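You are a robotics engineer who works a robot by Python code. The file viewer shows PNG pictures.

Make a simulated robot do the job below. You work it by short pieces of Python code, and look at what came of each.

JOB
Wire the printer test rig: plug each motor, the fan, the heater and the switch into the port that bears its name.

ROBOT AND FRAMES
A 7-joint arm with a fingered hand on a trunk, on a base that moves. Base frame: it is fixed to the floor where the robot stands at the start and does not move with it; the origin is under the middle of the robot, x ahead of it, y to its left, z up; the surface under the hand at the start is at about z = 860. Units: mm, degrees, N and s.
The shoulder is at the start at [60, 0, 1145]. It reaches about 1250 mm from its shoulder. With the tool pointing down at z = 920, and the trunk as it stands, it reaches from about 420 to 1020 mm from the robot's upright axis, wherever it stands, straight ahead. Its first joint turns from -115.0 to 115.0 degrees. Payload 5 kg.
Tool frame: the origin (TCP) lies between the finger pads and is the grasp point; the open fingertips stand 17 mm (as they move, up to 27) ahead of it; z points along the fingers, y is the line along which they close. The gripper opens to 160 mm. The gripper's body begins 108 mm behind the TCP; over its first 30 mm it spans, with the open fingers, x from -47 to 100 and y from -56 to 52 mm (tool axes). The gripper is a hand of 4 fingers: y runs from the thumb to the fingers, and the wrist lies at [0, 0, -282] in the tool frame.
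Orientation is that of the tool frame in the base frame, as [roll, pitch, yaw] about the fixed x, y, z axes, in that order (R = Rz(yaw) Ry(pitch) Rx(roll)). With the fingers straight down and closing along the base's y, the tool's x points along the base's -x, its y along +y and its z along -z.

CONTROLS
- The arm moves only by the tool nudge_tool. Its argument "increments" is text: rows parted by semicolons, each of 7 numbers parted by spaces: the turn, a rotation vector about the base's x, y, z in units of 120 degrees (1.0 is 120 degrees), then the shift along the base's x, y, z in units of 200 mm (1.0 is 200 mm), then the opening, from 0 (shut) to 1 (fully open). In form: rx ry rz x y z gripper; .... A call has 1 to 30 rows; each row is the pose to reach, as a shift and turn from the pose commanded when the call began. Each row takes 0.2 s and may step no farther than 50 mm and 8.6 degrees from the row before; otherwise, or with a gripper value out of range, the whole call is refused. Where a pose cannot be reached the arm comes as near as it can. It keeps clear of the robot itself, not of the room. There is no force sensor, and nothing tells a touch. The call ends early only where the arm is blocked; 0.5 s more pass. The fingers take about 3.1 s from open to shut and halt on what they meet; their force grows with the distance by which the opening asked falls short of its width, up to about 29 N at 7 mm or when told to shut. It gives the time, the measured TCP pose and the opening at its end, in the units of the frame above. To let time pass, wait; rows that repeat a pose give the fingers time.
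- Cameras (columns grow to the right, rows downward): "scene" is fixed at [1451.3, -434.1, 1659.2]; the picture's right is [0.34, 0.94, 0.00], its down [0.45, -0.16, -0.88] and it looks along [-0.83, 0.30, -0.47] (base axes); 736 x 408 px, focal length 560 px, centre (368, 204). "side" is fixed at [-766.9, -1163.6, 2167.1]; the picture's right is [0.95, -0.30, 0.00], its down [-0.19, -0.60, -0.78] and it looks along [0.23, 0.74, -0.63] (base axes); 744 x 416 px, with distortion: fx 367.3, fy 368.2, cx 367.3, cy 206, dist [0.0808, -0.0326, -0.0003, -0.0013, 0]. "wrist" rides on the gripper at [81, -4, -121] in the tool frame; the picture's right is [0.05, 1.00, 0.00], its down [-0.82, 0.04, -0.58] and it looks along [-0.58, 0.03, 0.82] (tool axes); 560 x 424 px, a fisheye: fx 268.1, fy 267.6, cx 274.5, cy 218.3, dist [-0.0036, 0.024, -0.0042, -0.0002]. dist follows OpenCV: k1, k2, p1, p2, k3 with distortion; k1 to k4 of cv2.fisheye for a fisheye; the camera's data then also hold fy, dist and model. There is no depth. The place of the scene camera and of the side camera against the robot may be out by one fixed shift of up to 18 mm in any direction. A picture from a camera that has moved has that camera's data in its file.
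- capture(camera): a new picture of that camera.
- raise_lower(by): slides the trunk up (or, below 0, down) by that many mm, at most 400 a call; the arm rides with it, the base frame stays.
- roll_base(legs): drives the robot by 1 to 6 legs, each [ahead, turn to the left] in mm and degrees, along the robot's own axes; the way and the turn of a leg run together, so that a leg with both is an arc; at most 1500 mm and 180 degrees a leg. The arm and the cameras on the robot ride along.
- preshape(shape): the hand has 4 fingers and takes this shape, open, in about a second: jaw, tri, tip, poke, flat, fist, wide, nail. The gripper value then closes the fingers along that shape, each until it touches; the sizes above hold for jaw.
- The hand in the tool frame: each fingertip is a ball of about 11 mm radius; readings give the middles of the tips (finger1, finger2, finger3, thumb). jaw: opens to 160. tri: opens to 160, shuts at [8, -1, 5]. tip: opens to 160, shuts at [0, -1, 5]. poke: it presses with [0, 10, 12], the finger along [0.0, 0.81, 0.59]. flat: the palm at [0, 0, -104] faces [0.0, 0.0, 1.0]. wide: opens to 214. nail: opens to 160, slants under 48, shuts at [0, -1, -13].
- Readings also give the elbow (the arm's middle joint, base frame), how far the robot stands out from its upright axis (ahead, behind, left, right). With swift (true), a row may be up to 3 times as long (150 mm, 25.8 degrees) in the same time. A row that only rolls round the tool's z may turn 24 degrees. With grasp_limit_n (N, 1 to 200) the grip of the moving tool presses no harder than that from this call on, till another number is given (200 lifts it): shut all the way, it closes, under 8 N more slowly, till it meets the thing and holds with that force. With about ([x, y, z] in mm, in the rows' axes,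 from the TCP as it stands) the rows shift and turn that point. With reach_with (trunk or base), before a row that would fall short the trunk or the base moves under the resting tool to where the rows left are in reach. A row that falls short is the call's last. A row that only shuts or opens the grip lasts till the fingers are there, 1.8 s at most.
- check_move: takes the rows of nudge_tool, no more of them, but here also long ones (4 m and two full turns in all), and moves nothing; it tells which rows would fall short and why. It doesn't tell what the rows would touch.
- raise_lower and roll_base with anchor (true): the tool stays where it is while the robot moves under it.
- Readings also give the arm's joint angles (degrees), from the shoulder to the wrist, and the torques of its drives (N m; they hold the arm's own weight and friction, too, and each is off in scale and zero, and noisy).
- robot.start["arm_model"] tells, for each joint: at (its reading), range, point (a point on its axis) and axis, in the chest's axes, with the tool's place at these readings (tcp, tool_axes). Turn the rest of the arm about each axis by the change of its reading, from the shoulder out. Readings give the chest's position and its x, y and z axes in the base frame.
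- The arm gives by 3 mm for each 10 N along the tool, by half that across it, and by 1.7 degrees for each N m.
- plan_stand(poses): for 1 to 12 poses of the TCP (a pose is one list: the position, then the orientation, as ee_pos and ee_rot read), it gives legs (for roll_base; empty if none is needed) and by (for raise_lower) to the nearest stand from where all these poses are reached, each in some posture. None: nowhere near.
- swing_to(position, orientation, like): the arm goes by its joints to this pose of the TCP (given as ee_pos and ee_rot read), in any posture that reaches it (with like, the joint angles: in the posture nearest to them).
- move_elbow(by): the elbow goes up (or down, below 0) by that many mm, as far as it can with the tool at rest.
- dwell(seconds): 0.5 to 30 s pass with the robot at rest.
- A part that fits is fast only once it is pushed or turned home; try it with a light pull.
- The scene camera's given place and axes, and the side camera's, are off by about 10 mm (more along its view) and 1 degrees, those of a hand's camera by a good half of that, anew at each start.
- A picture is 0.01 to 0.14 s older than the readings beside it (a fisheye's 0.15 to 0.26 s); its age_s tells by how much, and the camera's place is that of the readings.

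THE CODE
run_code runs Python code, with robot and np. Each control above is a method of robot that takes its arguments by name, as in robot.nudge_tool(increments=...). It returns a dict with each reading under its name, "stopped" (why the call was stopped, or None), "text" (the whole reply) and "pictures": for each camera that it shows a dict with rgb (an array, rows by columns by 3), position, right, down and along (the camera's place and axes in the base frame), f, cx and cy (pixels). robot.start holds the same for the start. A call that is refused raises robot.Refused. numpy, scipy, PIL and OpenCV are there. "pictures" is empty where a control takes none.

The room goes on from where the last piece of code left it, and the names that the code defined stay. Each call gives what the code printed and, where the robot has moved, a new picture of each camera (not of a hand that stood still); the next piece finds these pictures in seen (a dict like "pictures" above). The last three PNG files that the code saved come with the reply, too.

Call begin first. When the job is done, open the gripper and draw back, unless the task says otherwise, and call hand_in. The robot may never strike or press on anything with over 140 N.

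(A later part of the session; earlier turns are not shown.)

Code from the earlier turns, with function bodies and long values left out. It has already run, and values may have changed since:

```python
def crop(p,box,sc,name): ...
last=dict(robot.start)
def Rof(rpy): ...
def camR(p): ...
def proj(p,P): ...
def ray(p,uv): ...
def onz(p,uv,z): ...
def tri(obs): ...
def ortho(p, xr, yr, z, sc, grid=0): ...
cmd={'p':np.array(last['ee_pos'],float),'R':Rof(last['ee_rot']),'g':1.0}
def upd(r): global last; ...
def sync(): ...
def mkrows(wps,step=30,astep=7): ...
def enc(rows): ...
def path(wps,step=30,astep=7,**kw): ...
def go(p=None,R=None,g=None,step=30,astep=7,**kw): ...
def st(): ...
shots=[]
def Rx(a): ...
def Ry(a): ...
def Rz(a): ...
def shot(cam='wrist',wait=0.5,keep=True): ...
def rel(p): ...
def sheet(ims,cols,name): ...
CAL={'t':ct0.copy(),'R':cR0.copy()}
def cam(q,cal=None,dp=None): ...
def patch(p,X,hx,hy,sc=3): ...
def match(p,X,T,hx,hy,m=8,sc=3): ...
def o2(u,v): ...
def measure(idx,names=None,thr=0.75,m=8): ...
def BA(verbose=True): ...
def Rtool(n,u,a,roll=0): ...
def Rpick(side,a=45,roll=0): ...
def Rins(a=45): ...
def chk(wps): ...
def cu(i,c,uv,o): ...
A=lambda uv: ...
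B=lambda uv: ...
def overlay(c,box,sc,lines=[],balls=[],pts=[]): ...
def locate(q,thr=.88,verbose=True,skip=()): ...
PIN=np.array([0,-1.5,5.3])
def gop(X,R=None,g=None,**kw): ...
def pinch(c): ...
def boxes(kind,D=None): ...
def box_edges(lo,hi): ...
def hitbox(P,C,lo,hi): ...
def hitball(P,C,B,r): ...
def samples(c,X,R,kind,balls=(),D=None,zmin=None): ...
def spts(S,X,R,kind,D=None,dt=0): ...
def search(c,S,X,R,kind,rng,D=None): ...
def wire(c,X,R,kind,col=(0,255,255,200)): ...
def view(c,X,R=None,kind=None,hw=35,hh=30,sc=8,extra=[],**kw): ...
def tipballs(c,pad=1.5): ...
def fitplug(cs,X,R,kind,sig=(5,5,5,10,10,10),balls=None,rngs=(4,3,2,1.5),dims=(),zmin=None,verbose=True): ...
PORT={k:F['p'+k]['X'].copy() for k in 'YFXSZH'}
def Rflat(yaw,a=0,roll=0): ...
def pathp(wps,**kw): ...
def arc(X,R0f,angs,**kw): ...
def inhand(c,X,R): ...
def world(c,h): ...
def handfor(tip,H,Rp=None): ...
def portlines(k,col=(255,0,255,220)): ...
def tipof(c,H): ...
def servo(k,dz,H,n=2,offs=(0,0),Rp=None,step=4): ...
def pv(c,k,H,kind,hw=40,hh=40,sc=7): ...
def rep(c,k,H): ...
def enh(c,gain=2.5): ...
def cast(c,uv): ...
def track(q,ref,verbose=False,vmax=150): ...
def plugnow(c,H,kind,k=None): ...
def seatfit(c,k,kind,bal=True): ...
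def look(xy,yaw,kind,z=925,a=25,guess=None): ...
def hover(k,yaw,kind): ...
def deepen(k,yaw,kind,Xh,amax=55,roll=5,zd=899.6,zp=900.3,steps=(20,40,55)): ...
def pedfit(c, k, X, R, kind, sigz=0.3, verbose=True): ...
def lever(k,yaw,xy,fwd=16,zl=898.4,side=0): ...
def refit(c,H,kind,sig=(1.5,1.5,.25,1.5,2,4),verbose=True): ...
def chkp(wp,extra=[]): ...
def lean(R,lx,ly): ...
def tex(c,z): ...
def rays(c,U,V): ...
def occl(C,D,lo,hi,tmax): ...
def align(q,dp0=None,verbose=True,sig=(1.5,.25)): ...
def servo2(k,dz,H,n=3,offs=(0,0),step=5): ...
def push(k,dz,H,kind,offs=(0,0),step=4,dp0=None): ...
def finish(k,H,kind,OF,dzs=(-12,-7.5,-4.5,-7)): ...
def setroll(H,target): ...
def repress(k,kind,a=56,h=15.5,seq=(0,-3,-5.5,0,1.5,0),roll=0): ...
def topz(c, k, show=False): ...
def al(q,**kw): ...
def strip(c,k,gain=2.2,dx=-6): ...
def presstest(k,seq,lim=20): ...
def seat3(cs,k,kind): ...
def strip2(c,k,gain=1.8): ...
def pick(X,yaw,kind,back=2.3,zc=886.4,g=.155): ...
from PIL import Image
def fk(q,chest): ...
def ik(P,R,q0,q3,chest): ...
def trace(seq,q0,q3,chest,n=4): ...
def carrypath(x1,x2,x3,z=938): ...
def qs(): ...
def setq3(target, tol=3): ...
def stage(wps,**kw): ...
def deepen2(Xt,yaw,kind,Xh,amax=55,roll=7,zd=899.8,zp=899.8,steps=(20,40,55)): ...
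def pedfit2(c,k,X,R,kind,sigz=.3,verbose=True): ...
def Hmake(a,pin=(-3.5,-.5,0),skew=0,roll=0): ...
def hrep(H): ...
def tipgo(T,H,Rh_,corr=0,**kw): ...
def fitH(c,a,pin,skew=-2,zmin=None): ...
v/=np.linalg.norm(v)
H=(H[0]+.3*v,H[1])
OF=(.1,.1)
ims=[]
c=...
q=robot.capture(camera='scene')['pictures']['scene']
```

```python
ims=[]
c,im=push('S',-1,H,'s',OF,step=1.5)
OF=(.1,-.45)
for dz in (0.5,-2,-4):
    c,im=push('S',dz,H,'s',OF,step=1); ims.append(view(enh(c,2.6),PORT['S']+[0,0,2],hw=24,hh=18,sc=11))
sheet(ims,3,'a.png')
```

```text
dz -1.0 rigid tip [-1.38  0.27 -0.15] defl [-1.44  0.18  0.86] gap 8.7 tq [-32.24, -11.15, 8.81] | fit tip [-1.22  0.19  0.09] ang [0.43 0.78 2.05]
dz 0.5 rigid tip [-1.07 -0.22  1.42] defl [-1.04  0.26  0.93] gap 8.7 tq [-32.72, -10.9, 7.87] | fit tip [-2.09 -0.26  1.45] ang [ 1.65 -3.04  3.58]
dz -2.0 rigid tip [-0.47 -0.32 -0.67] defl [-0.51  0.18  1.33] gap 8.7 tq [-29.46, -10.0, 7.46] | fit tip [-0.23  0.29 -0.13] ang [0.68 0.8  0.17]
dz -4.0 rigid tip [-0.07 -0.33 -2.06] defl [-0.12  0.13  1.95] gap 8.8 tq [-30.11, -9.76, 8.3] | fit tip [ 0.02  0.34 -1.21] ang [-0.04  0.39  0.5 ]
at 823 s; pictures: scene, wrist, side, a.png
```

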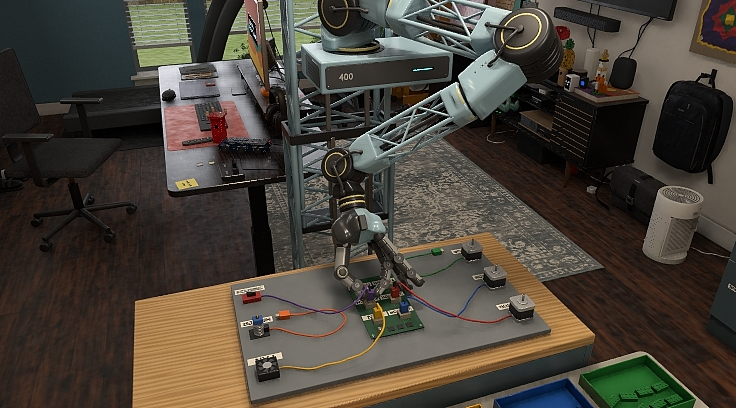

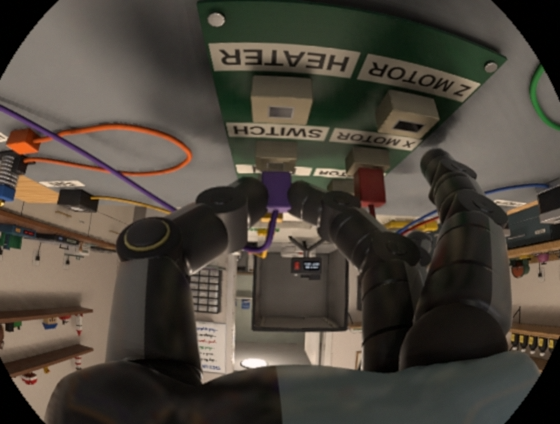

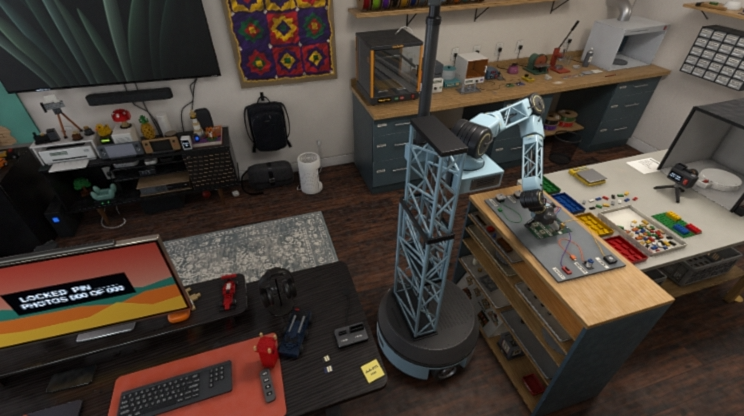

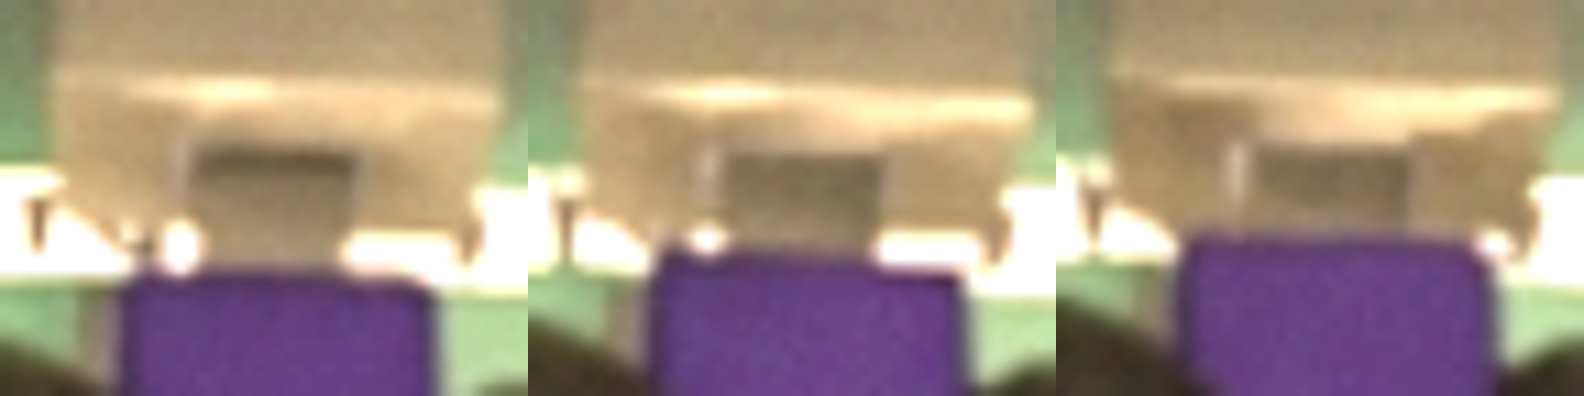

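```python
for i,s in enumerate(shots):
    pp=s['cp']+s['cR']@PIN
    if abs(s['cR'][1,1]-1)<.02 and pp[2]<922 and 'dp' in s and s['gap']<17:
        print(i,np.round(pp,1),np.round(s['dp'][:3],2),round(pp[2]+s['dp'][2],1),s['gap'])
```

```text
95 [ 609.6 -131.1  907.9] [ 0.63 -0.17 -0.7 ] 907.2 14.1
96 [ 609.6 -131.1  904.9] [ 0.74 -0.38  1.82] 906.7 13.7
97 [ 609.6 -131.1  902.4] [ 0.86 -0.55  3.4 ] 905.8 13.7
98 [ 609.6 -131.1  907.9] [ 0.82 -0.48 -1.21] 906.7 13.4
99 [ 609.6 -131.1  909.4] [ 1.   -0.34 -2.3 ] 907.1 13.3
100 [ 609.6 -131.1  910.4] [ 0.88 -0.14 -2.68] 907.7 12.7
101 [ 609.6 -131.1  907.9] [ 0.33 -0.31 -0.71] 907.2 12.7
117 [613.  -73.7 915.2] [-0.45 -1.17  0.22] 915.4 11.2
118 [612.5 -73.4 914.8] [-0.48 -1.21  0.23] 915.1 11.2
119 [612.5 -73.4 912.8] [-0.4  -1.18  0.31] 913.1 11.2
120 [612.5 -73.4 910.8] [-0.14 -1.13  0.62] 911.4 11.2
121 [612.5 -73.4 908.8] [-0.   -1.22  1.38] 910.2 11.1
122 [612.5 -73.4 906.8] [-0.03 -1.41  1.96] 908.8 11.2
123 [612.5 -73.4 905.3] [-0.03 -1.12  2.76] 908.1 11.6
124 [612.5 -73.4 903.8] [-0.07 -1.19  3.61] 907.4 11.6
125 [612.5 -73.4 902.3] [-0.48 -1.43  2.64] 905.0 11.9
126 [612.5 -73.4 900.3] [-0.22 -1.29  4.  ] 904.3 12.5
127 [612.5 -73.4 904.8] [-0.99 -1.3   1.5 ] 906.3 12.3
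128 [612.5 -73.4 907.8] [-1.71 -1.01  0.52] 908.3 11.7
129 [612.5 -73.4 905.3] [-0.97 -1.06  1.26] 906.6 11.7
150 [557.3 -72.1 914.4] [-0.54 -1.19 -0.08] 914.4 8.5
151 [557.3 -72.1 912.4] [-0.24 -1.11  0.16] 912.6 8.5
152 [557.3 -72.1 910.4] [-0.04 -1.22  0.47] 910.9 8.0
153 [557.3 -72.1 908.4] [-0.   -1.28  1.12] 909.6 8.1
154 [557.3 -72.  906.4] [-0.02 -1.42  1.78] 908.2 8.4
155 [557.3 -72.  904.9] [-0.06 -1.44  2.37] 907.3 8.2
156 [557.3 -72.  903.4] [-0.39 -1.28  1.94] 905.4 8.2
157 [557.3 -72.  901.9] [-0.1 -1.2  3. ] 904.9 8.6
160 [556.5 -70.7 908.4] [-0.93 -1.    0.63] 909.0 12.5
161 [556.5 -70.7 905.4] [-0.18 -0.93  1.65] 907.1 12.6
162 [556.5 -70.7 902.9] [-0.13 -0.98  2.32] 905.2 13.0
163 [556.5 -70.7 908.4] [-1.01 -0.94  0.63] 909.0 12.3
164 [556.5 -70.7 909.9] [-0.64 -0.82  0.64] 910.5 12.4
165 [556.5 -70.7 908.4] [-0.37 -0.7   1.03] 909.4 12.4
168 [556.5 -70.7 904.4] [-0.83 -0.51  2.95] 907.3 12.3
169 [556.5 -70.7 901.9] [-0.6  -0.75  3.28] 905.2 12.4
170 [556.5 -70.7 899.4] [-0.45 -0.87  4.81] 904.2 12.9
171 [556.5 -70.7 905.9] [-0.25 -0.82 -0.44] 905.5 12.3
172 [556.5 -70.7 908.4] [-0.53 -0.55 -1.52] 906.9 12.0
173 [556.5 -70.7 905.9] [-0.33 -0.5   0.59] 906.5 12.0
176 [556.5 -70.7 905.9] [ 0.18 -0.77  2.16] 908.1 13.0
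177 [556.5 -70.7 902.9] [ 0.09 -1.2   4.47] 907.4 13.1
178 [556.5 -70.7 900.4] [ 0.25 -1.46  6.  ] 906.4 13.3
179 [556.5 -70.7 898.4] [-0.24 -1.52  7.72] 906.1 13.8
180 [556.5 -70.7 904.9] [-0.06 -1.69  2.11] 907.0 13.7
181 [556.5 -70.7 906.9] [-0.19 -1.53  0.74] 907.6 13.2
184 [556.5 -70.7 908.9] [-0.5  -1.45 -0.45] 908.5 14.9
185 [556.5 -70.7 910.4] [-0.22 -1.52 -1.58] 908.8 14.6
186 [556.5 -70.7 911.4] [-0.82 -1.17 -1.93] 909.5 14.1
187 [556.5 -70.7 908.9] [-0.59 -1.26  0.18] 909.1 14.2
188 [556.5 -70.7 902.9] [-0.55 -1.31  4.22] 907.1 14.5
189 [556.5 -70.7 907.9] [-0.39 -1.37  0.34] 908.2 14.3
241 [ 523.5 -128.8  917. ] [-1.08  1.08  0.79] 917.8 8.0
242 [ 523.5 -128.8  911. ] [0.12 1.1  0.09] 911.1 8.0
243 [ 518.5 -128.7  911. ] [-0.24  0.69  0.21] 911.2 8.0
244 [ 515.5 -128.6  911. ] [-0.12  0.56  0.07] 911.0 8.0
246 [ 512.4 -129.1  911.1] [-0.56 -0.1   0.31] 911.4 8.2
251 [ 555.7 -129.1  918.5] [ 0.15  0.12 -0.38] 918.1 7.5
252 [ 555.7 -129.1  916.5] [ 0.18  0.26 -0.2 ] 916.3 7.5
253 [ 555.7 -129.1  914.5] [0.16 0.4  0.21] 914.7 7.6
254 [ 555.7 -129.1  912.5] [0.2  0.43 0.99] 913.5 8.3
255 [ 555.7 -129.1  911. ] [0.19 0.3  1.97] 913.0 8.7
256 [ 555.7 -129.1  915. ] [-1.24  0.27  0.34] 915.3 8.7
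257 [ 555.6 -129.6  916.5] [-0.84  0.35  0.41] 916.9 8.7
258 [ 555.6 -129.6  914. ] [-0.31  0.27  0.81] 914.8 8.7
259 [ 555.6 -129.6  912. ] [0.08 0.22 1.42] 913.4 8.8
at 823 s; pictures: none, as the robot has not moved
```

```python
ims=[]
c,im=push('S',2.5,H,'s',OF,step=1.5)
OF=(1.0,-.1)
for dz in (2.0,0,-2,-3.5):
    c,im=push('S',dz,H,'s',OF,step=1); ims.append(view(enh(c,2.6),PORT['S']+[0,0,2],hw=20,hh=18,sc=10))
sheet(ims,4,'a.png')
```

```text
dz 2.5 rigid tip [-0.64 -0.14  3.58] defl [-0.67  0.4   1.08] gap 8.6 tq [-31.81, -10.95, 7.92] | fit tip [-0.67 -0.29  3.93] ang [0.15 0.08 1.55]
dz 2.0 rigid tip [ 0.52 -0.12  3.23] defl [-0.38  0.14  1.23] gap 8.6 tq [-32.13, -10.62, 7.36] | fit tip [ 0.57 -0.26  3.55] ang [0.29 0.15 1.23]
dz 0.0 rigid tip [ 0.58 -0.23  1.18] defl [-0.34  0.06  1.17] gap 8.3 tq [-31.95, -10.89, 7.44] | fit tip [-0.   -0.24  1.33] ang [ 0.03 -1.52  3.31]
dz -2.0 rigid tip [ 0.59 -0.49 -0.87] defl [-0.35 -0.18  1.12] gap 8.4 tq [-31.42, -9.65, 7.73] | fit tip [ 0.45  0.37 -0.06] ang [ 1.35 -0.53  2.75]
dz -3.5 rigid tip [ 0.92 -0.6  -2.18] defl [-0.02 -0.39  1.32] gap 8.4 tq [-31.76, -9.33, 6.66] | fit tip [ 0.39 -0.08 -0.21] ang [ 0.66 -1.87  3.69]
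at 838 s; pictures: scene, wrist, side, a.png
```

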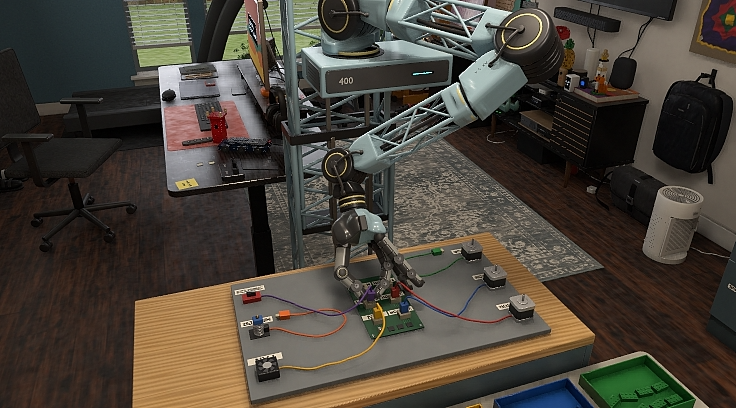

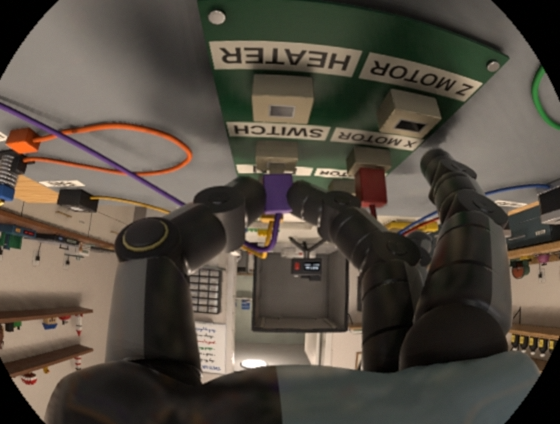

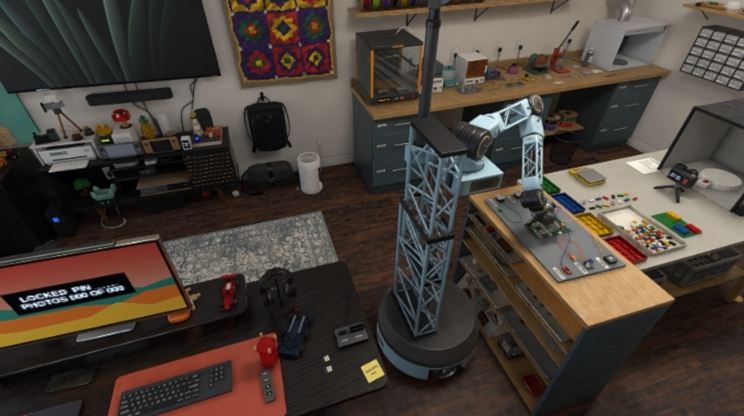

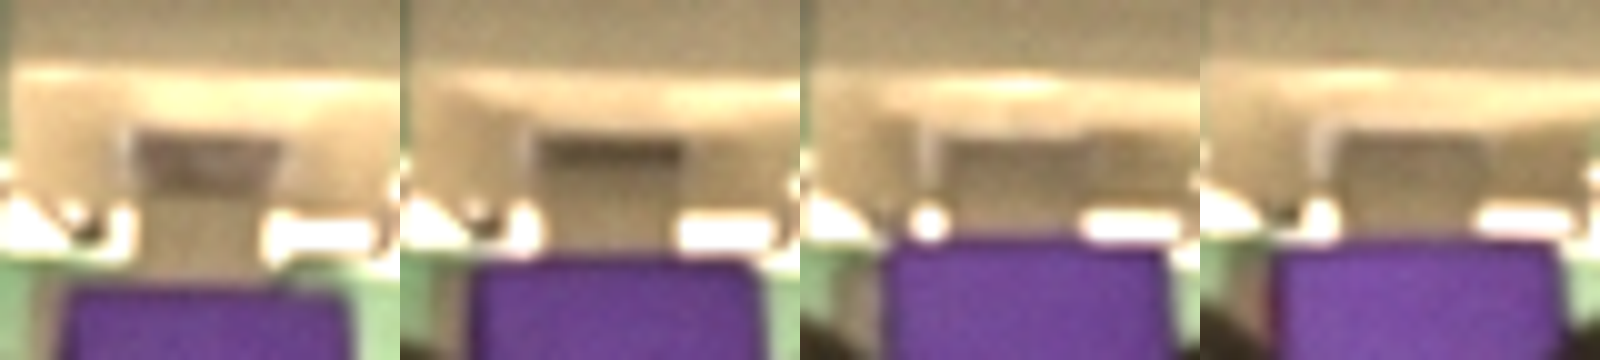

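```python
ims=[]
c,im=push('S',2.5,H,'s',OF,step=1.5)
H=refit(c,H,'s',sig=(1.5,1.5,.15,1,1,2)); OF=(-.9,.2)
c=servo2('S',2,H,offs=OF)
for dz in (0,-2,-3.5):
    c,im=push('S',dz,H,'s',OF,step=1); ims.append(view(enh(c,2.6),PORT['S']+[0,0,2],hw=20,hh=18,sc=10))
sheet(ims,4,'a.png')
```

```text
dz 2.5 rigid tip [ 1.13 -0.31  3.54] defl [ 0.2  -0.07  1.03] gap 8.1 tq [-32.79, -10.49, 8.11] | fit tip [1.39 1.33 1.93] ang [ 0.85  0.72 -0.68]
fit [ 555.87 -128.27  914.22] d [ 0.48 -1.43  0.    0.05 -0.04 -0.34] sd [0.3  0.26 0.15 0.96 0.99 1.13] med 0.01161639751112492 63
alpha 48.19285652150196 skew 0.2850199354996026 roll 0.06835953531499124 pinch in plug [-4.78  1.   -1.09]
tip rel [-0.81  0.3   2.37] dp [ 0.45  0.41  0.65  0.24  0.09 -0.27] corr [-0.32 -0.41 -0.27] [-32.35, -10.73, 7.97]
dz 0.0 rigid tip [-1.22 -0.03 -0.13] defl [-0.21 -0.31 -0.11] gap 7.2 tq [-31.93, -10.8, 7.07] | fit tip [-1.44  1.33  2.11] ang [-0.78 -1.16  1.63]
dz -2.0 rigid tip [-1.26 -0.02 -2.42] defl [-0.32 -0.26 -0.41] gap 7.2 tq [-31.87, -10.96, 7.95] | fit tip [-0.9   1.93 -0.83] ang [-1.11  1.2   0.37]
dz -3.5 rigid tip [-1.12 -0.   -3.74] defl [-0.16 -0.22 -0.23] gap 7.2 tq [-32.03, -10.49, 8.04] | fit tip [-1.09  2.27 -3.17] ang [-0.55 -0.05 -0.66]
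at 875 s; pictures: scene, wrist, side, a.png
```

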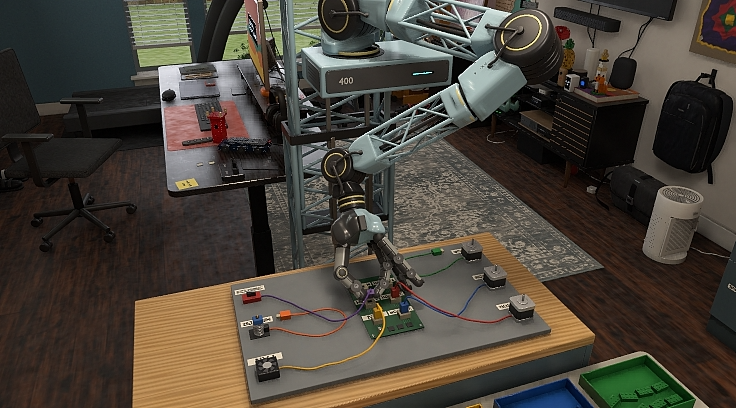

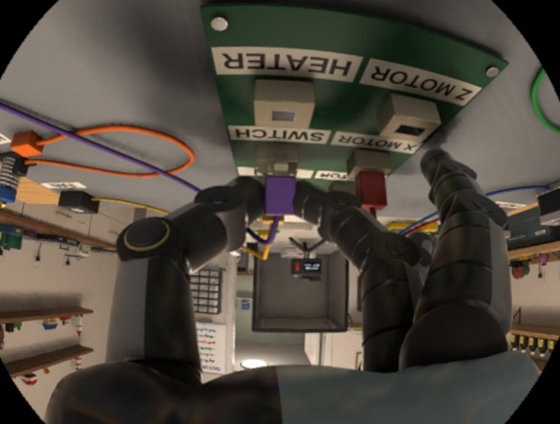

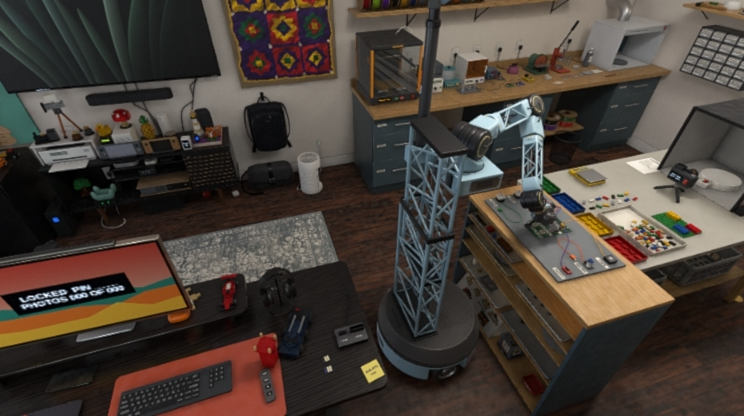

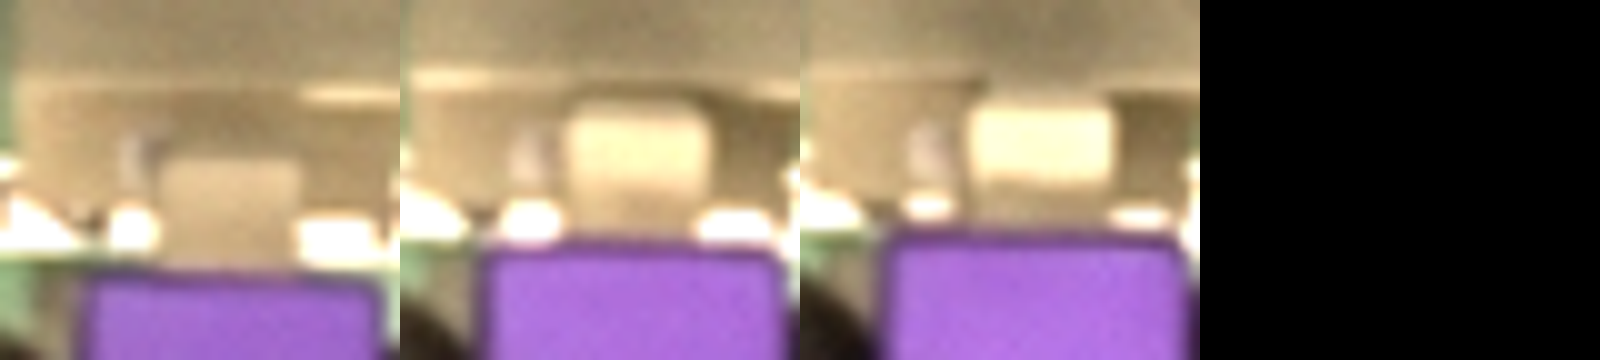

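```python
ims=[]
for s in [shots[259],shots[264],shots[265],shots[266],shots[-3],shots[-2],shots[-1]]:
    cc=cam(s); ims.append(overlay(enh(cc,1.8),(246,145,312,230),5.5)); print(s['gap'],s['tips'][1],s['tips'][3])
c=al(shot(wait=0)); ims.append(overlay(enh(c,1.8),(246,145,312,230),5.5)); print(len(shots))
sheet(ims,4,'a.png')
q=robot.capture(camera='scene')['pictures']['scene']; Image.fromarray(q['rgb']).crop((340,270,400,320)).resize((960,800),Image.BICUBIC).save('b.png')
```

```text
8.8 [0.4, 13.3, 5.4] [0.1, -16.5, 3.1]
8.4 [0.2, 13.0, 5.2] [0.5, -18.5, 4.0]
8.1 [0.2, 13.0, 5.2] [0.5, -18.5, 4.0]
8.1 [0.2, 13.0, 5.2] [0.5, -18.5, 4.0]
7.2 [-0.2, 14.1, 7.6] [0.5, -18.5, 4.0]
7.2 [-0.2, 14.1, 7.6] [0.5, -18.5, 4.0]
7.2 [-0.2, 14.1, 7.6] [0.5, -18.5, 4.0]
273
at 883 s; pictures: a.png, b.png
```

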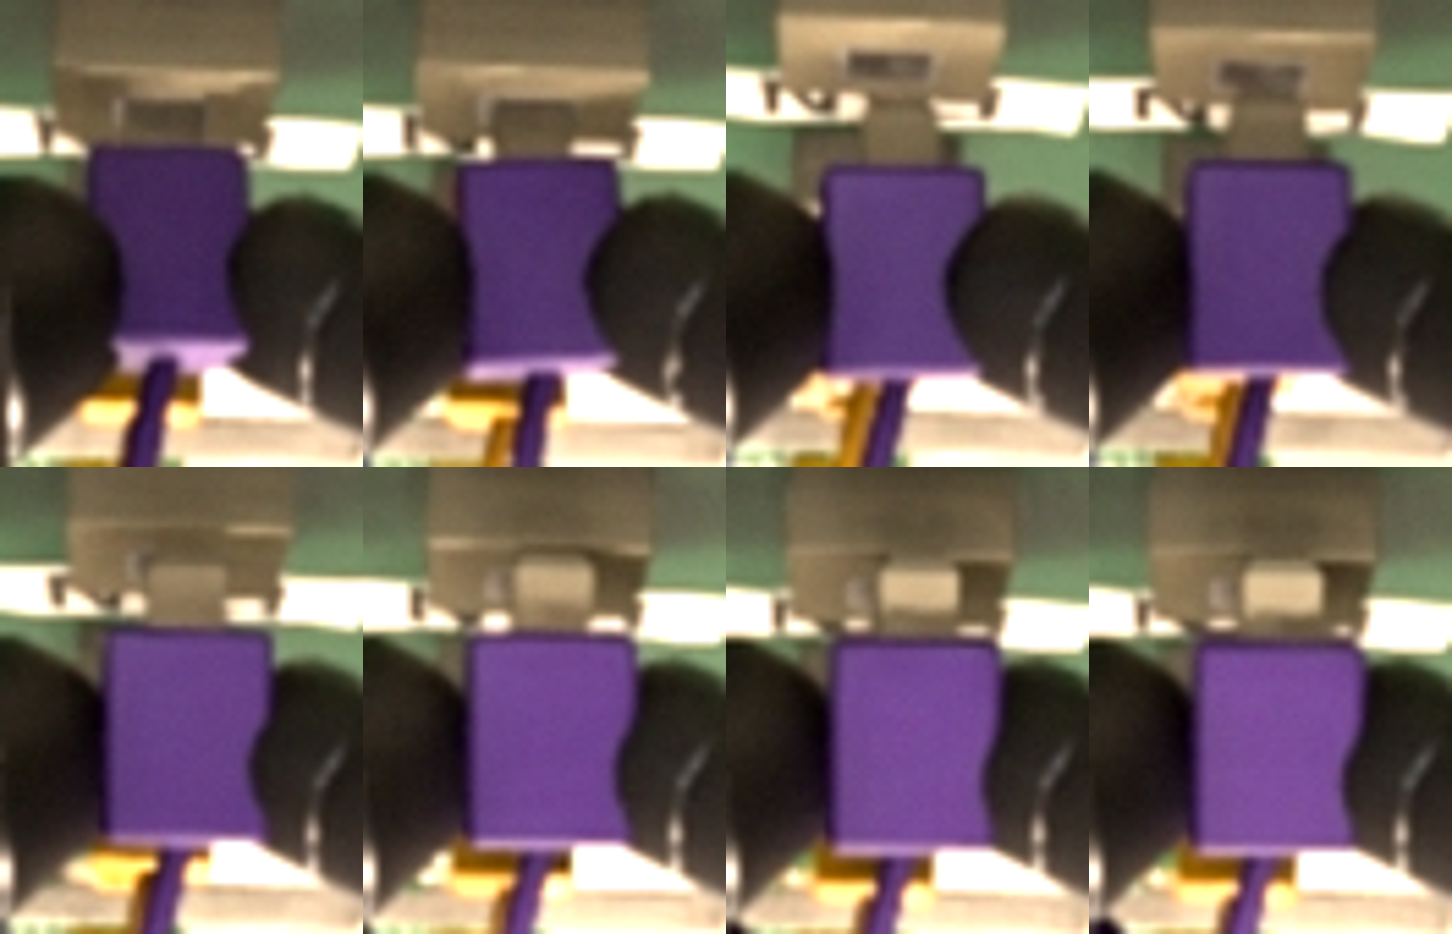

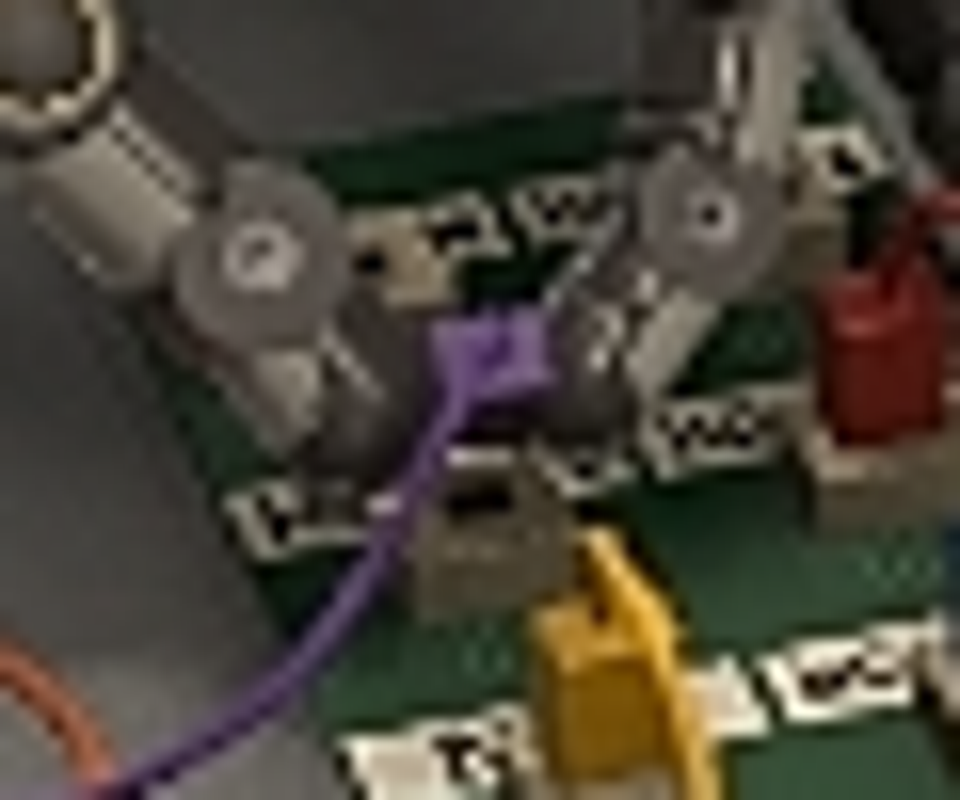

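```python
go(g=.04,grasp_limit_n=4); s1=shot(wait=.5); s2=shot(wait=2)
print(s1['gap'],s2['gap'],s2['tips'],last['t'])
sheet([overlay(enh(cam(s),1.8),(246,145,312,230),8) for s in (s1,s2)],2,'a.png')
```

```text
7.6 8.6 [[29.9, 106.3, -1.6], [0.2, 14.4, 6.6], [-30.3, 106.1, -1.5], [0.3, -18.1, 3.5]] 890.1
at 890 s; pictures: scene, wrist, side, a.png
```

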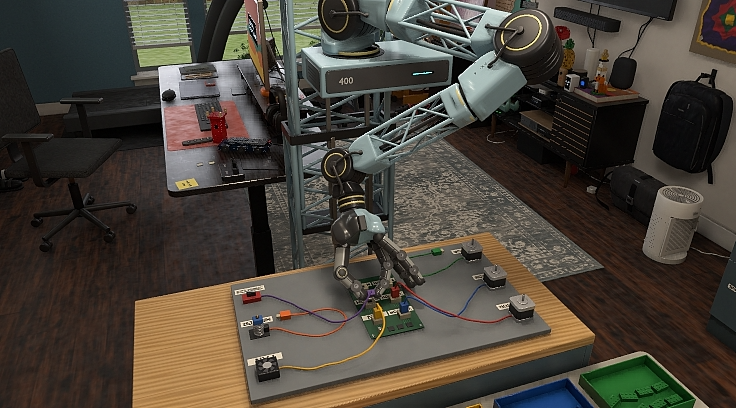

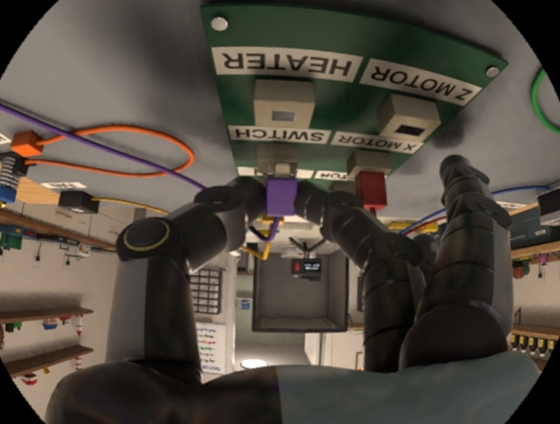

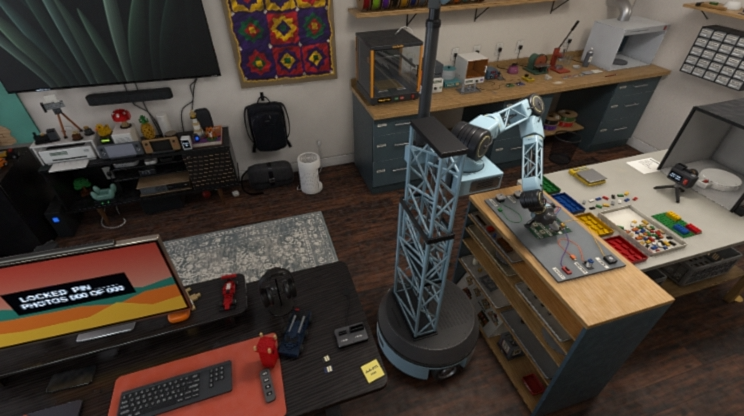

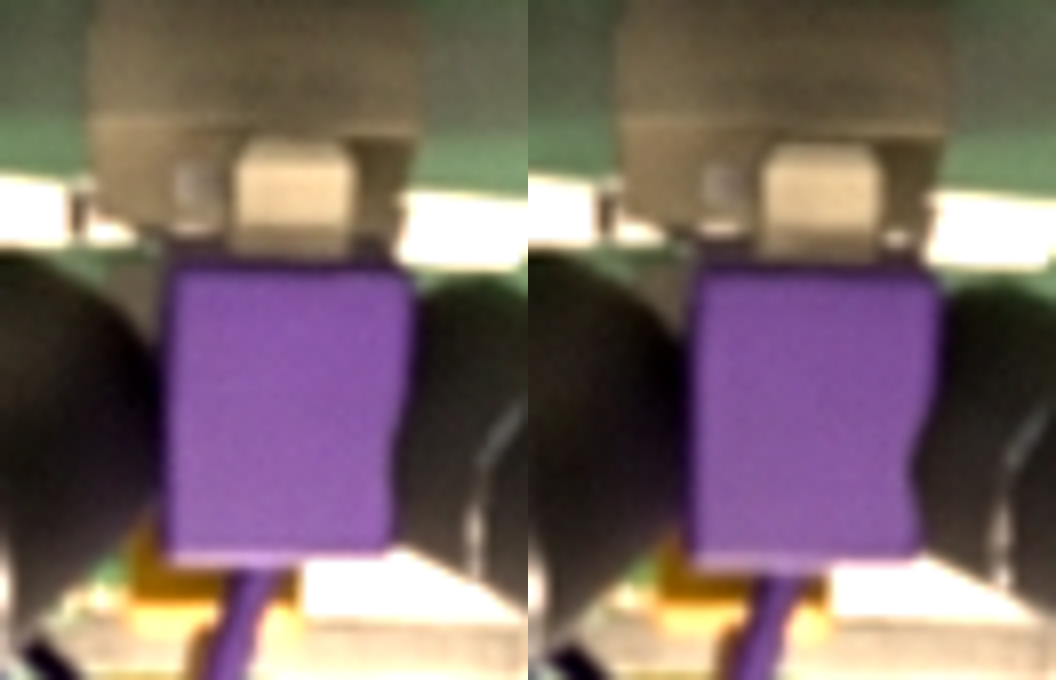

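```python
go(cmd['p']+[0,0,6],step=1.5); go(cmd['p']+[-12,0,14],step=3); c=al(shot(wait=1)); print(c['gap'],c['tips'],last['t'])
ims=[overlay(enh(c,1.8),(246,145,312,230),7)]
for a,rl in ((30,15),(36,20)):
    X,R=world(c,Hmake(a,(-3,1,-5),0,-rl)); X,R=fitplug([c],X,R,'s',sig=(3,3,2,10,10,5),balls=[tipballs(c,-2)],rngs=(4,3,2,1.5),verbose=False); H3=inhand(c,X,R); hrep(H3)
    ims.append(overlay(enh(c,1.8),(246,145,312,230),7,lines=wire(c,X,R,'s')))
sheet(ims,3,'a.png')
```

```text
8.6 [[29.9, 106.3, -1.6], [0.2, 14.4, 6.6], [-30.3, 106.1, -1.5], [0.3, -18.1, 3.5]] 894.0
alpha 29.5 skew 2.3 roll -19.5 pinch [-2.78  4.91 -7.66]
alpha 35.7 skew 3.8 roll -29.3 pinch [-1.76  5.79 -7.42]
at 894 s; pictures: scene, wrist, side, a.png
```

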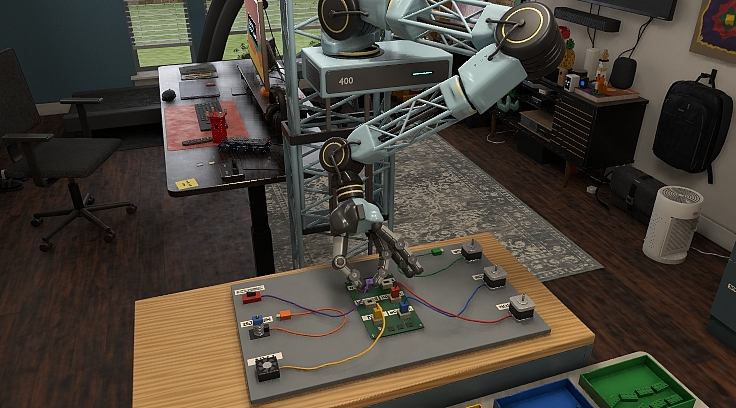

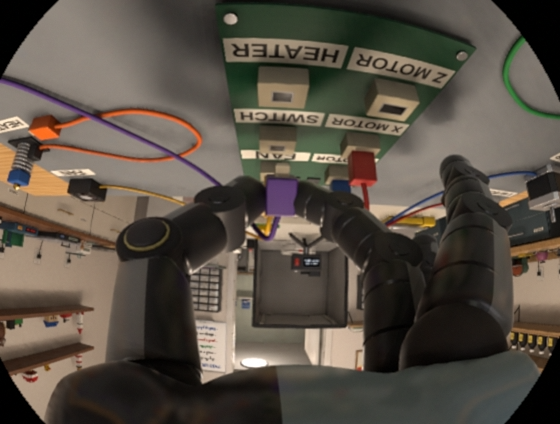

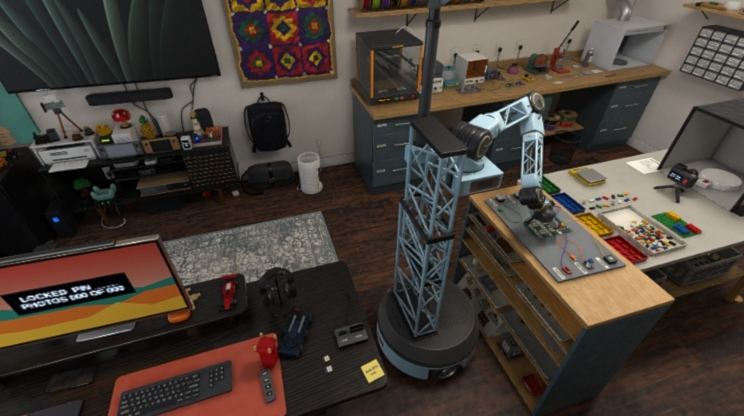

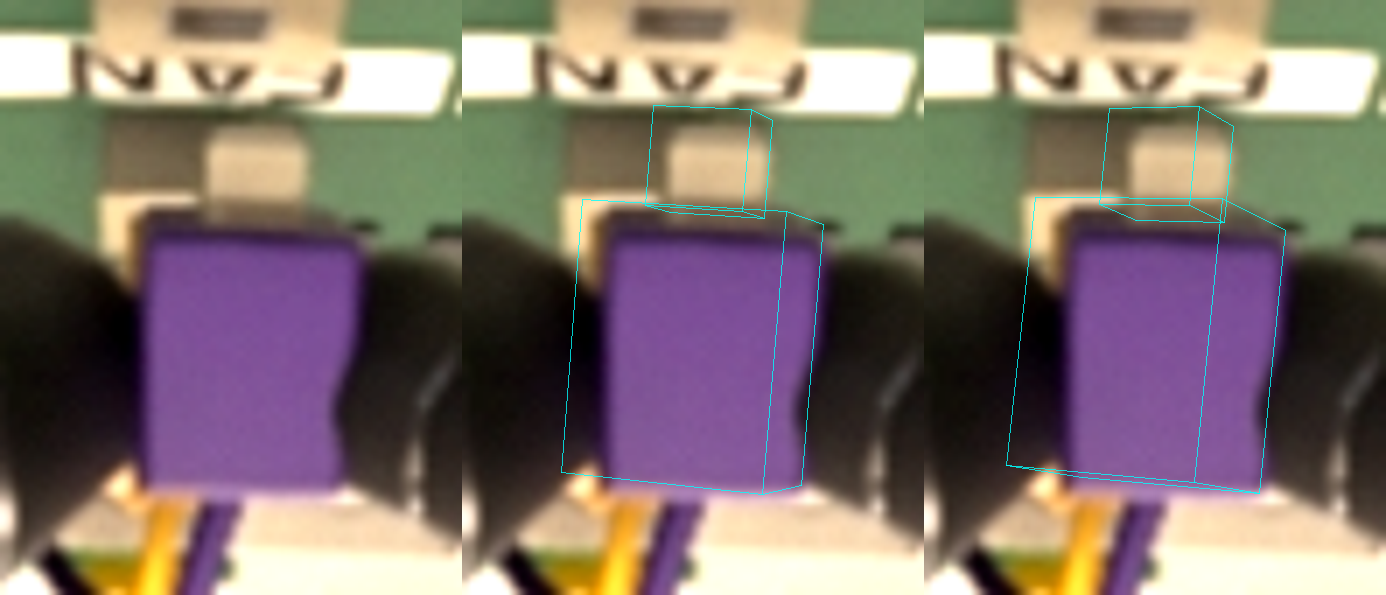

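```python
ok=stage([([515,-128,945],lean(Rflat(145),-26,0)),([490,-125,948],lean(Rflat(110),-18,-6))],step=10,astep=5)
if ok:
    setq3(-38); ok=stage([([460,-120,945],lean(Rflat(75),-10,-6)),([435,-120,935],Rflat(50,5))],step=10,astep=5)
c=locate(shot()); print(c['gap']); overlay(enh(c,1.8),(246,145,312,230),7).save('a.png')
```

```text
every row is in reach
[ 515 -128  945] [-21.6  70.  -40.  140.2 -35.6 -60.7 -12.7] 8.5
every row is in reach
[ 490 -125  948] [ -7.3  60.6 -31.1 138.4 -49.4 -47.8  18.5] 8.5
  elbow by -32 None [-14.9  65.  -38.6 138.5 -51.7 -54.4  25.8] [ 0.3  -0.96  0.9 ]
every row is in reach
[ 460 -120  945] [ -7.   58.7 -30.1 138.  -58.3 -39.4  61.1] 8.6
every row is in reach
[ 435 -120  935] [ -1.5  56.5 -22.6 137.2 -59.7 -26.7  86.2] 8.7
loc ['s3', 's4', 'lF', 'lX', 'lS', 'lZ', 'lH', 'pS', 'pZ', 'pH'] dp [ 0.28  0.16 -0.03 -0.04  0.09  0.28] meas [ 0.25 -0.28  0.92] rms 0.18321549551124428
8.7
at 903 s; pictures: scene, wrist, side, a.png
```

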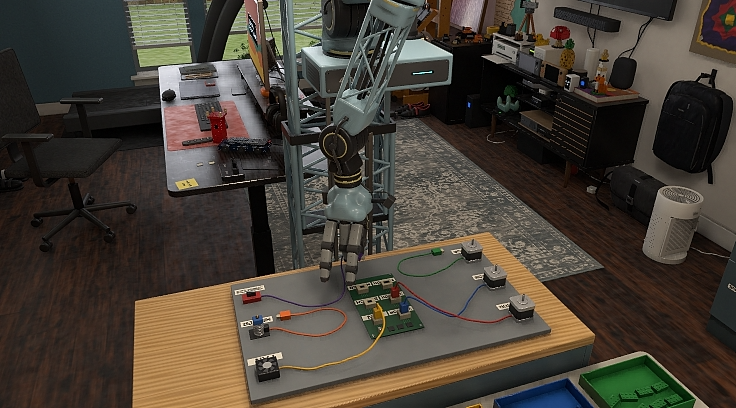

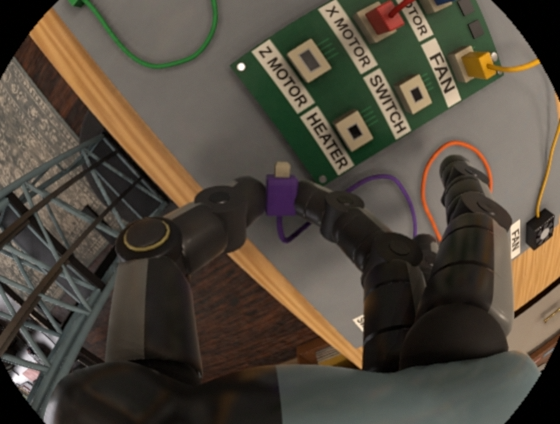

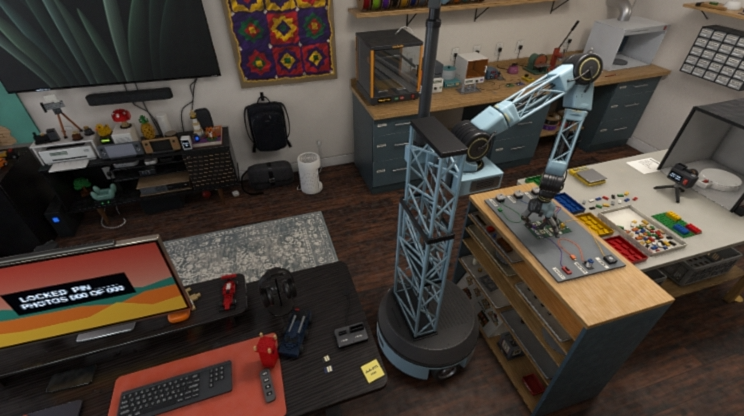

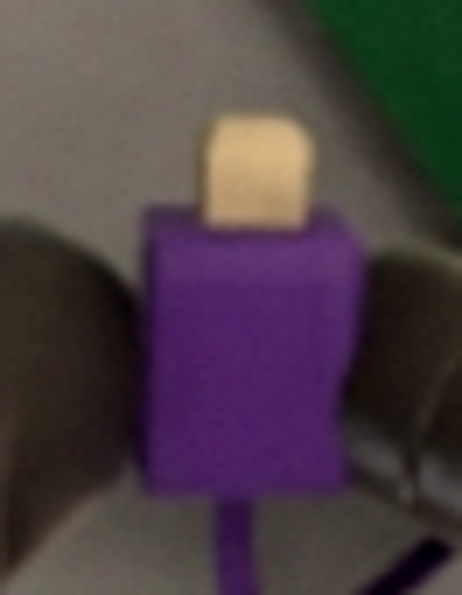

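```python
setq3(-36)
ok=stage([([421,-122,915],Rflat(48,0))],step=8,astep=4)
gop([421,-122,895],step=4); c=locate(shot(),verbose=False); e=np.array([421,-122,895])-pinch(c); print(e)
gop([421,-122,887.8+np.clip(e[2],-1,1)],step=2); c=locate(shot(),verbose=False); print(pinch(c),last['joint torques']); ims=[overlay(enh(c,1.8),(236,140,322,240),6)]
path([(None,None,g) for g in (.07,.09,.11,.125,.14)],grasp_limit_n=4); c=locate(shot(wait=1.5),verbose=False); print(c['gap']); ims.append(overlay(enh(c,1.8),(236,140,322,240),6))
sheet(ims,2,'a.png')
```

```text
elbow by -48 None [-13.9  62.3 -34.9 137.1 -65.6 -38.3  98. ] [ 0.85  0.82 -0.28]
every row is in reach
[ 421 -122  915] [-16.1  64.9 -33.8 136.5 -63.3 -34.2 100.9] 8.7
[ 0.18 -0.42 -0.2 ]
[ 420.61 -121.26  888.41] [-0.05, -33.46, -8.05, 3.27, 0.02, -0.1, 0.39]
20.9
at 913 s; pictures: scene, wrist, side, a.png
```

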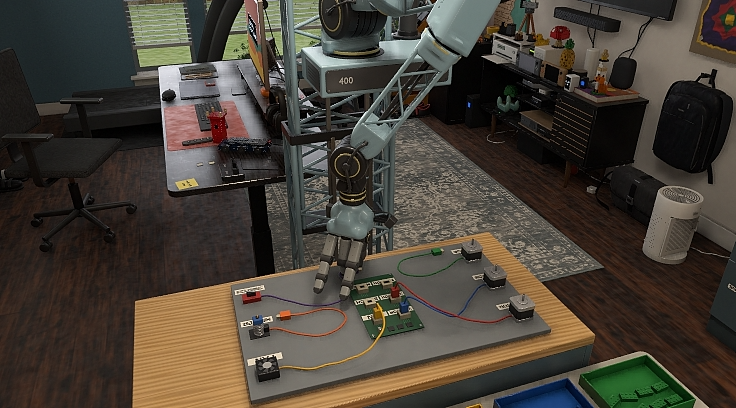

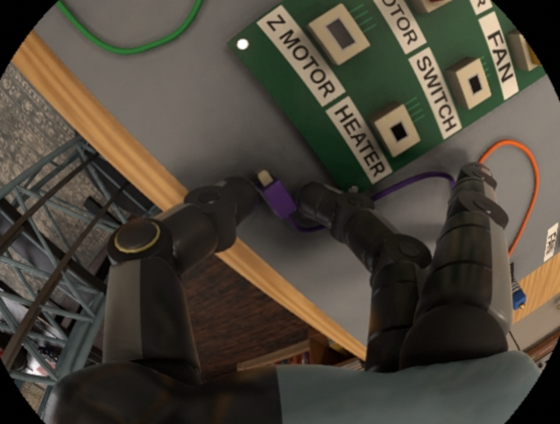

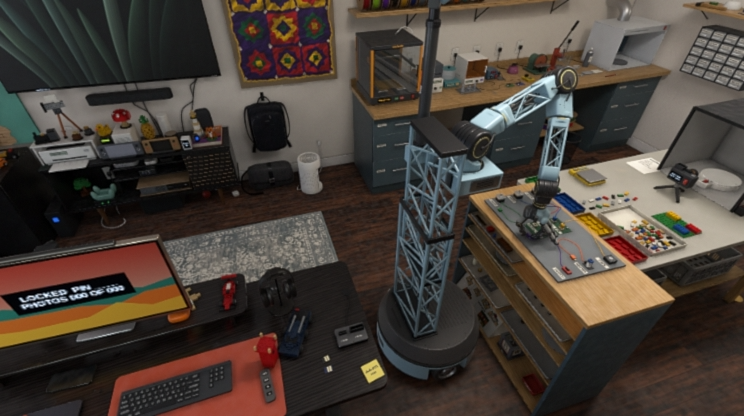

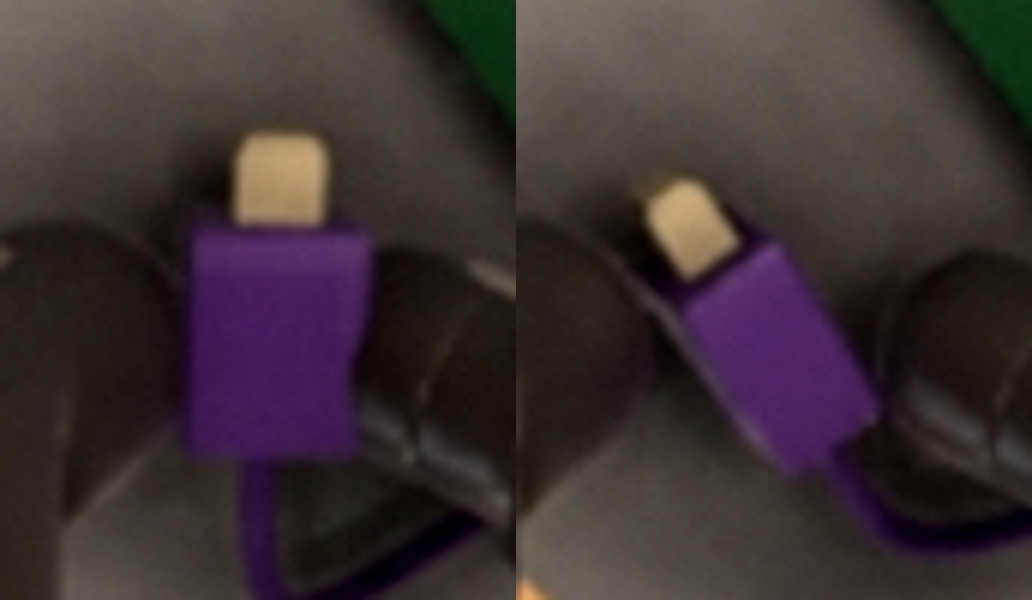

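```python
path([(None,None,g) for g in (.16,.18,.2,.22)],grasp_limit_n=4); c=locate(shot(wait=1),verbose=False); ims=[overlay(enh(c,1.8),(226,140,322,240),6)]
gop([421,-122,900],step=3); gop([421,-122,930],step=8); c=locate(shot(wait=1)); ims.append(view(enh(c,1.8),np.array([421,-122,881.]),hw=48,hh=50,sc=6))
sheet(ims,2,'a.png'); ortho(enh(c,1.5),(360,620),(-360,-40),878,3.5,grid=20).save('b.png')
```

```text
loc ['s3', 's4', 'lF', 'lS', 'lZ', 'lH', 'pS', 'pH', 'mF'] dp [ 0.4  -0.29  0.55 -0.17  0.12  0.03] meas [ 1.19 -1.7   0.7 ] rms 0.09956164849990272
at 919 s; pictures: scene, wrist, side, a.png, b.png
```

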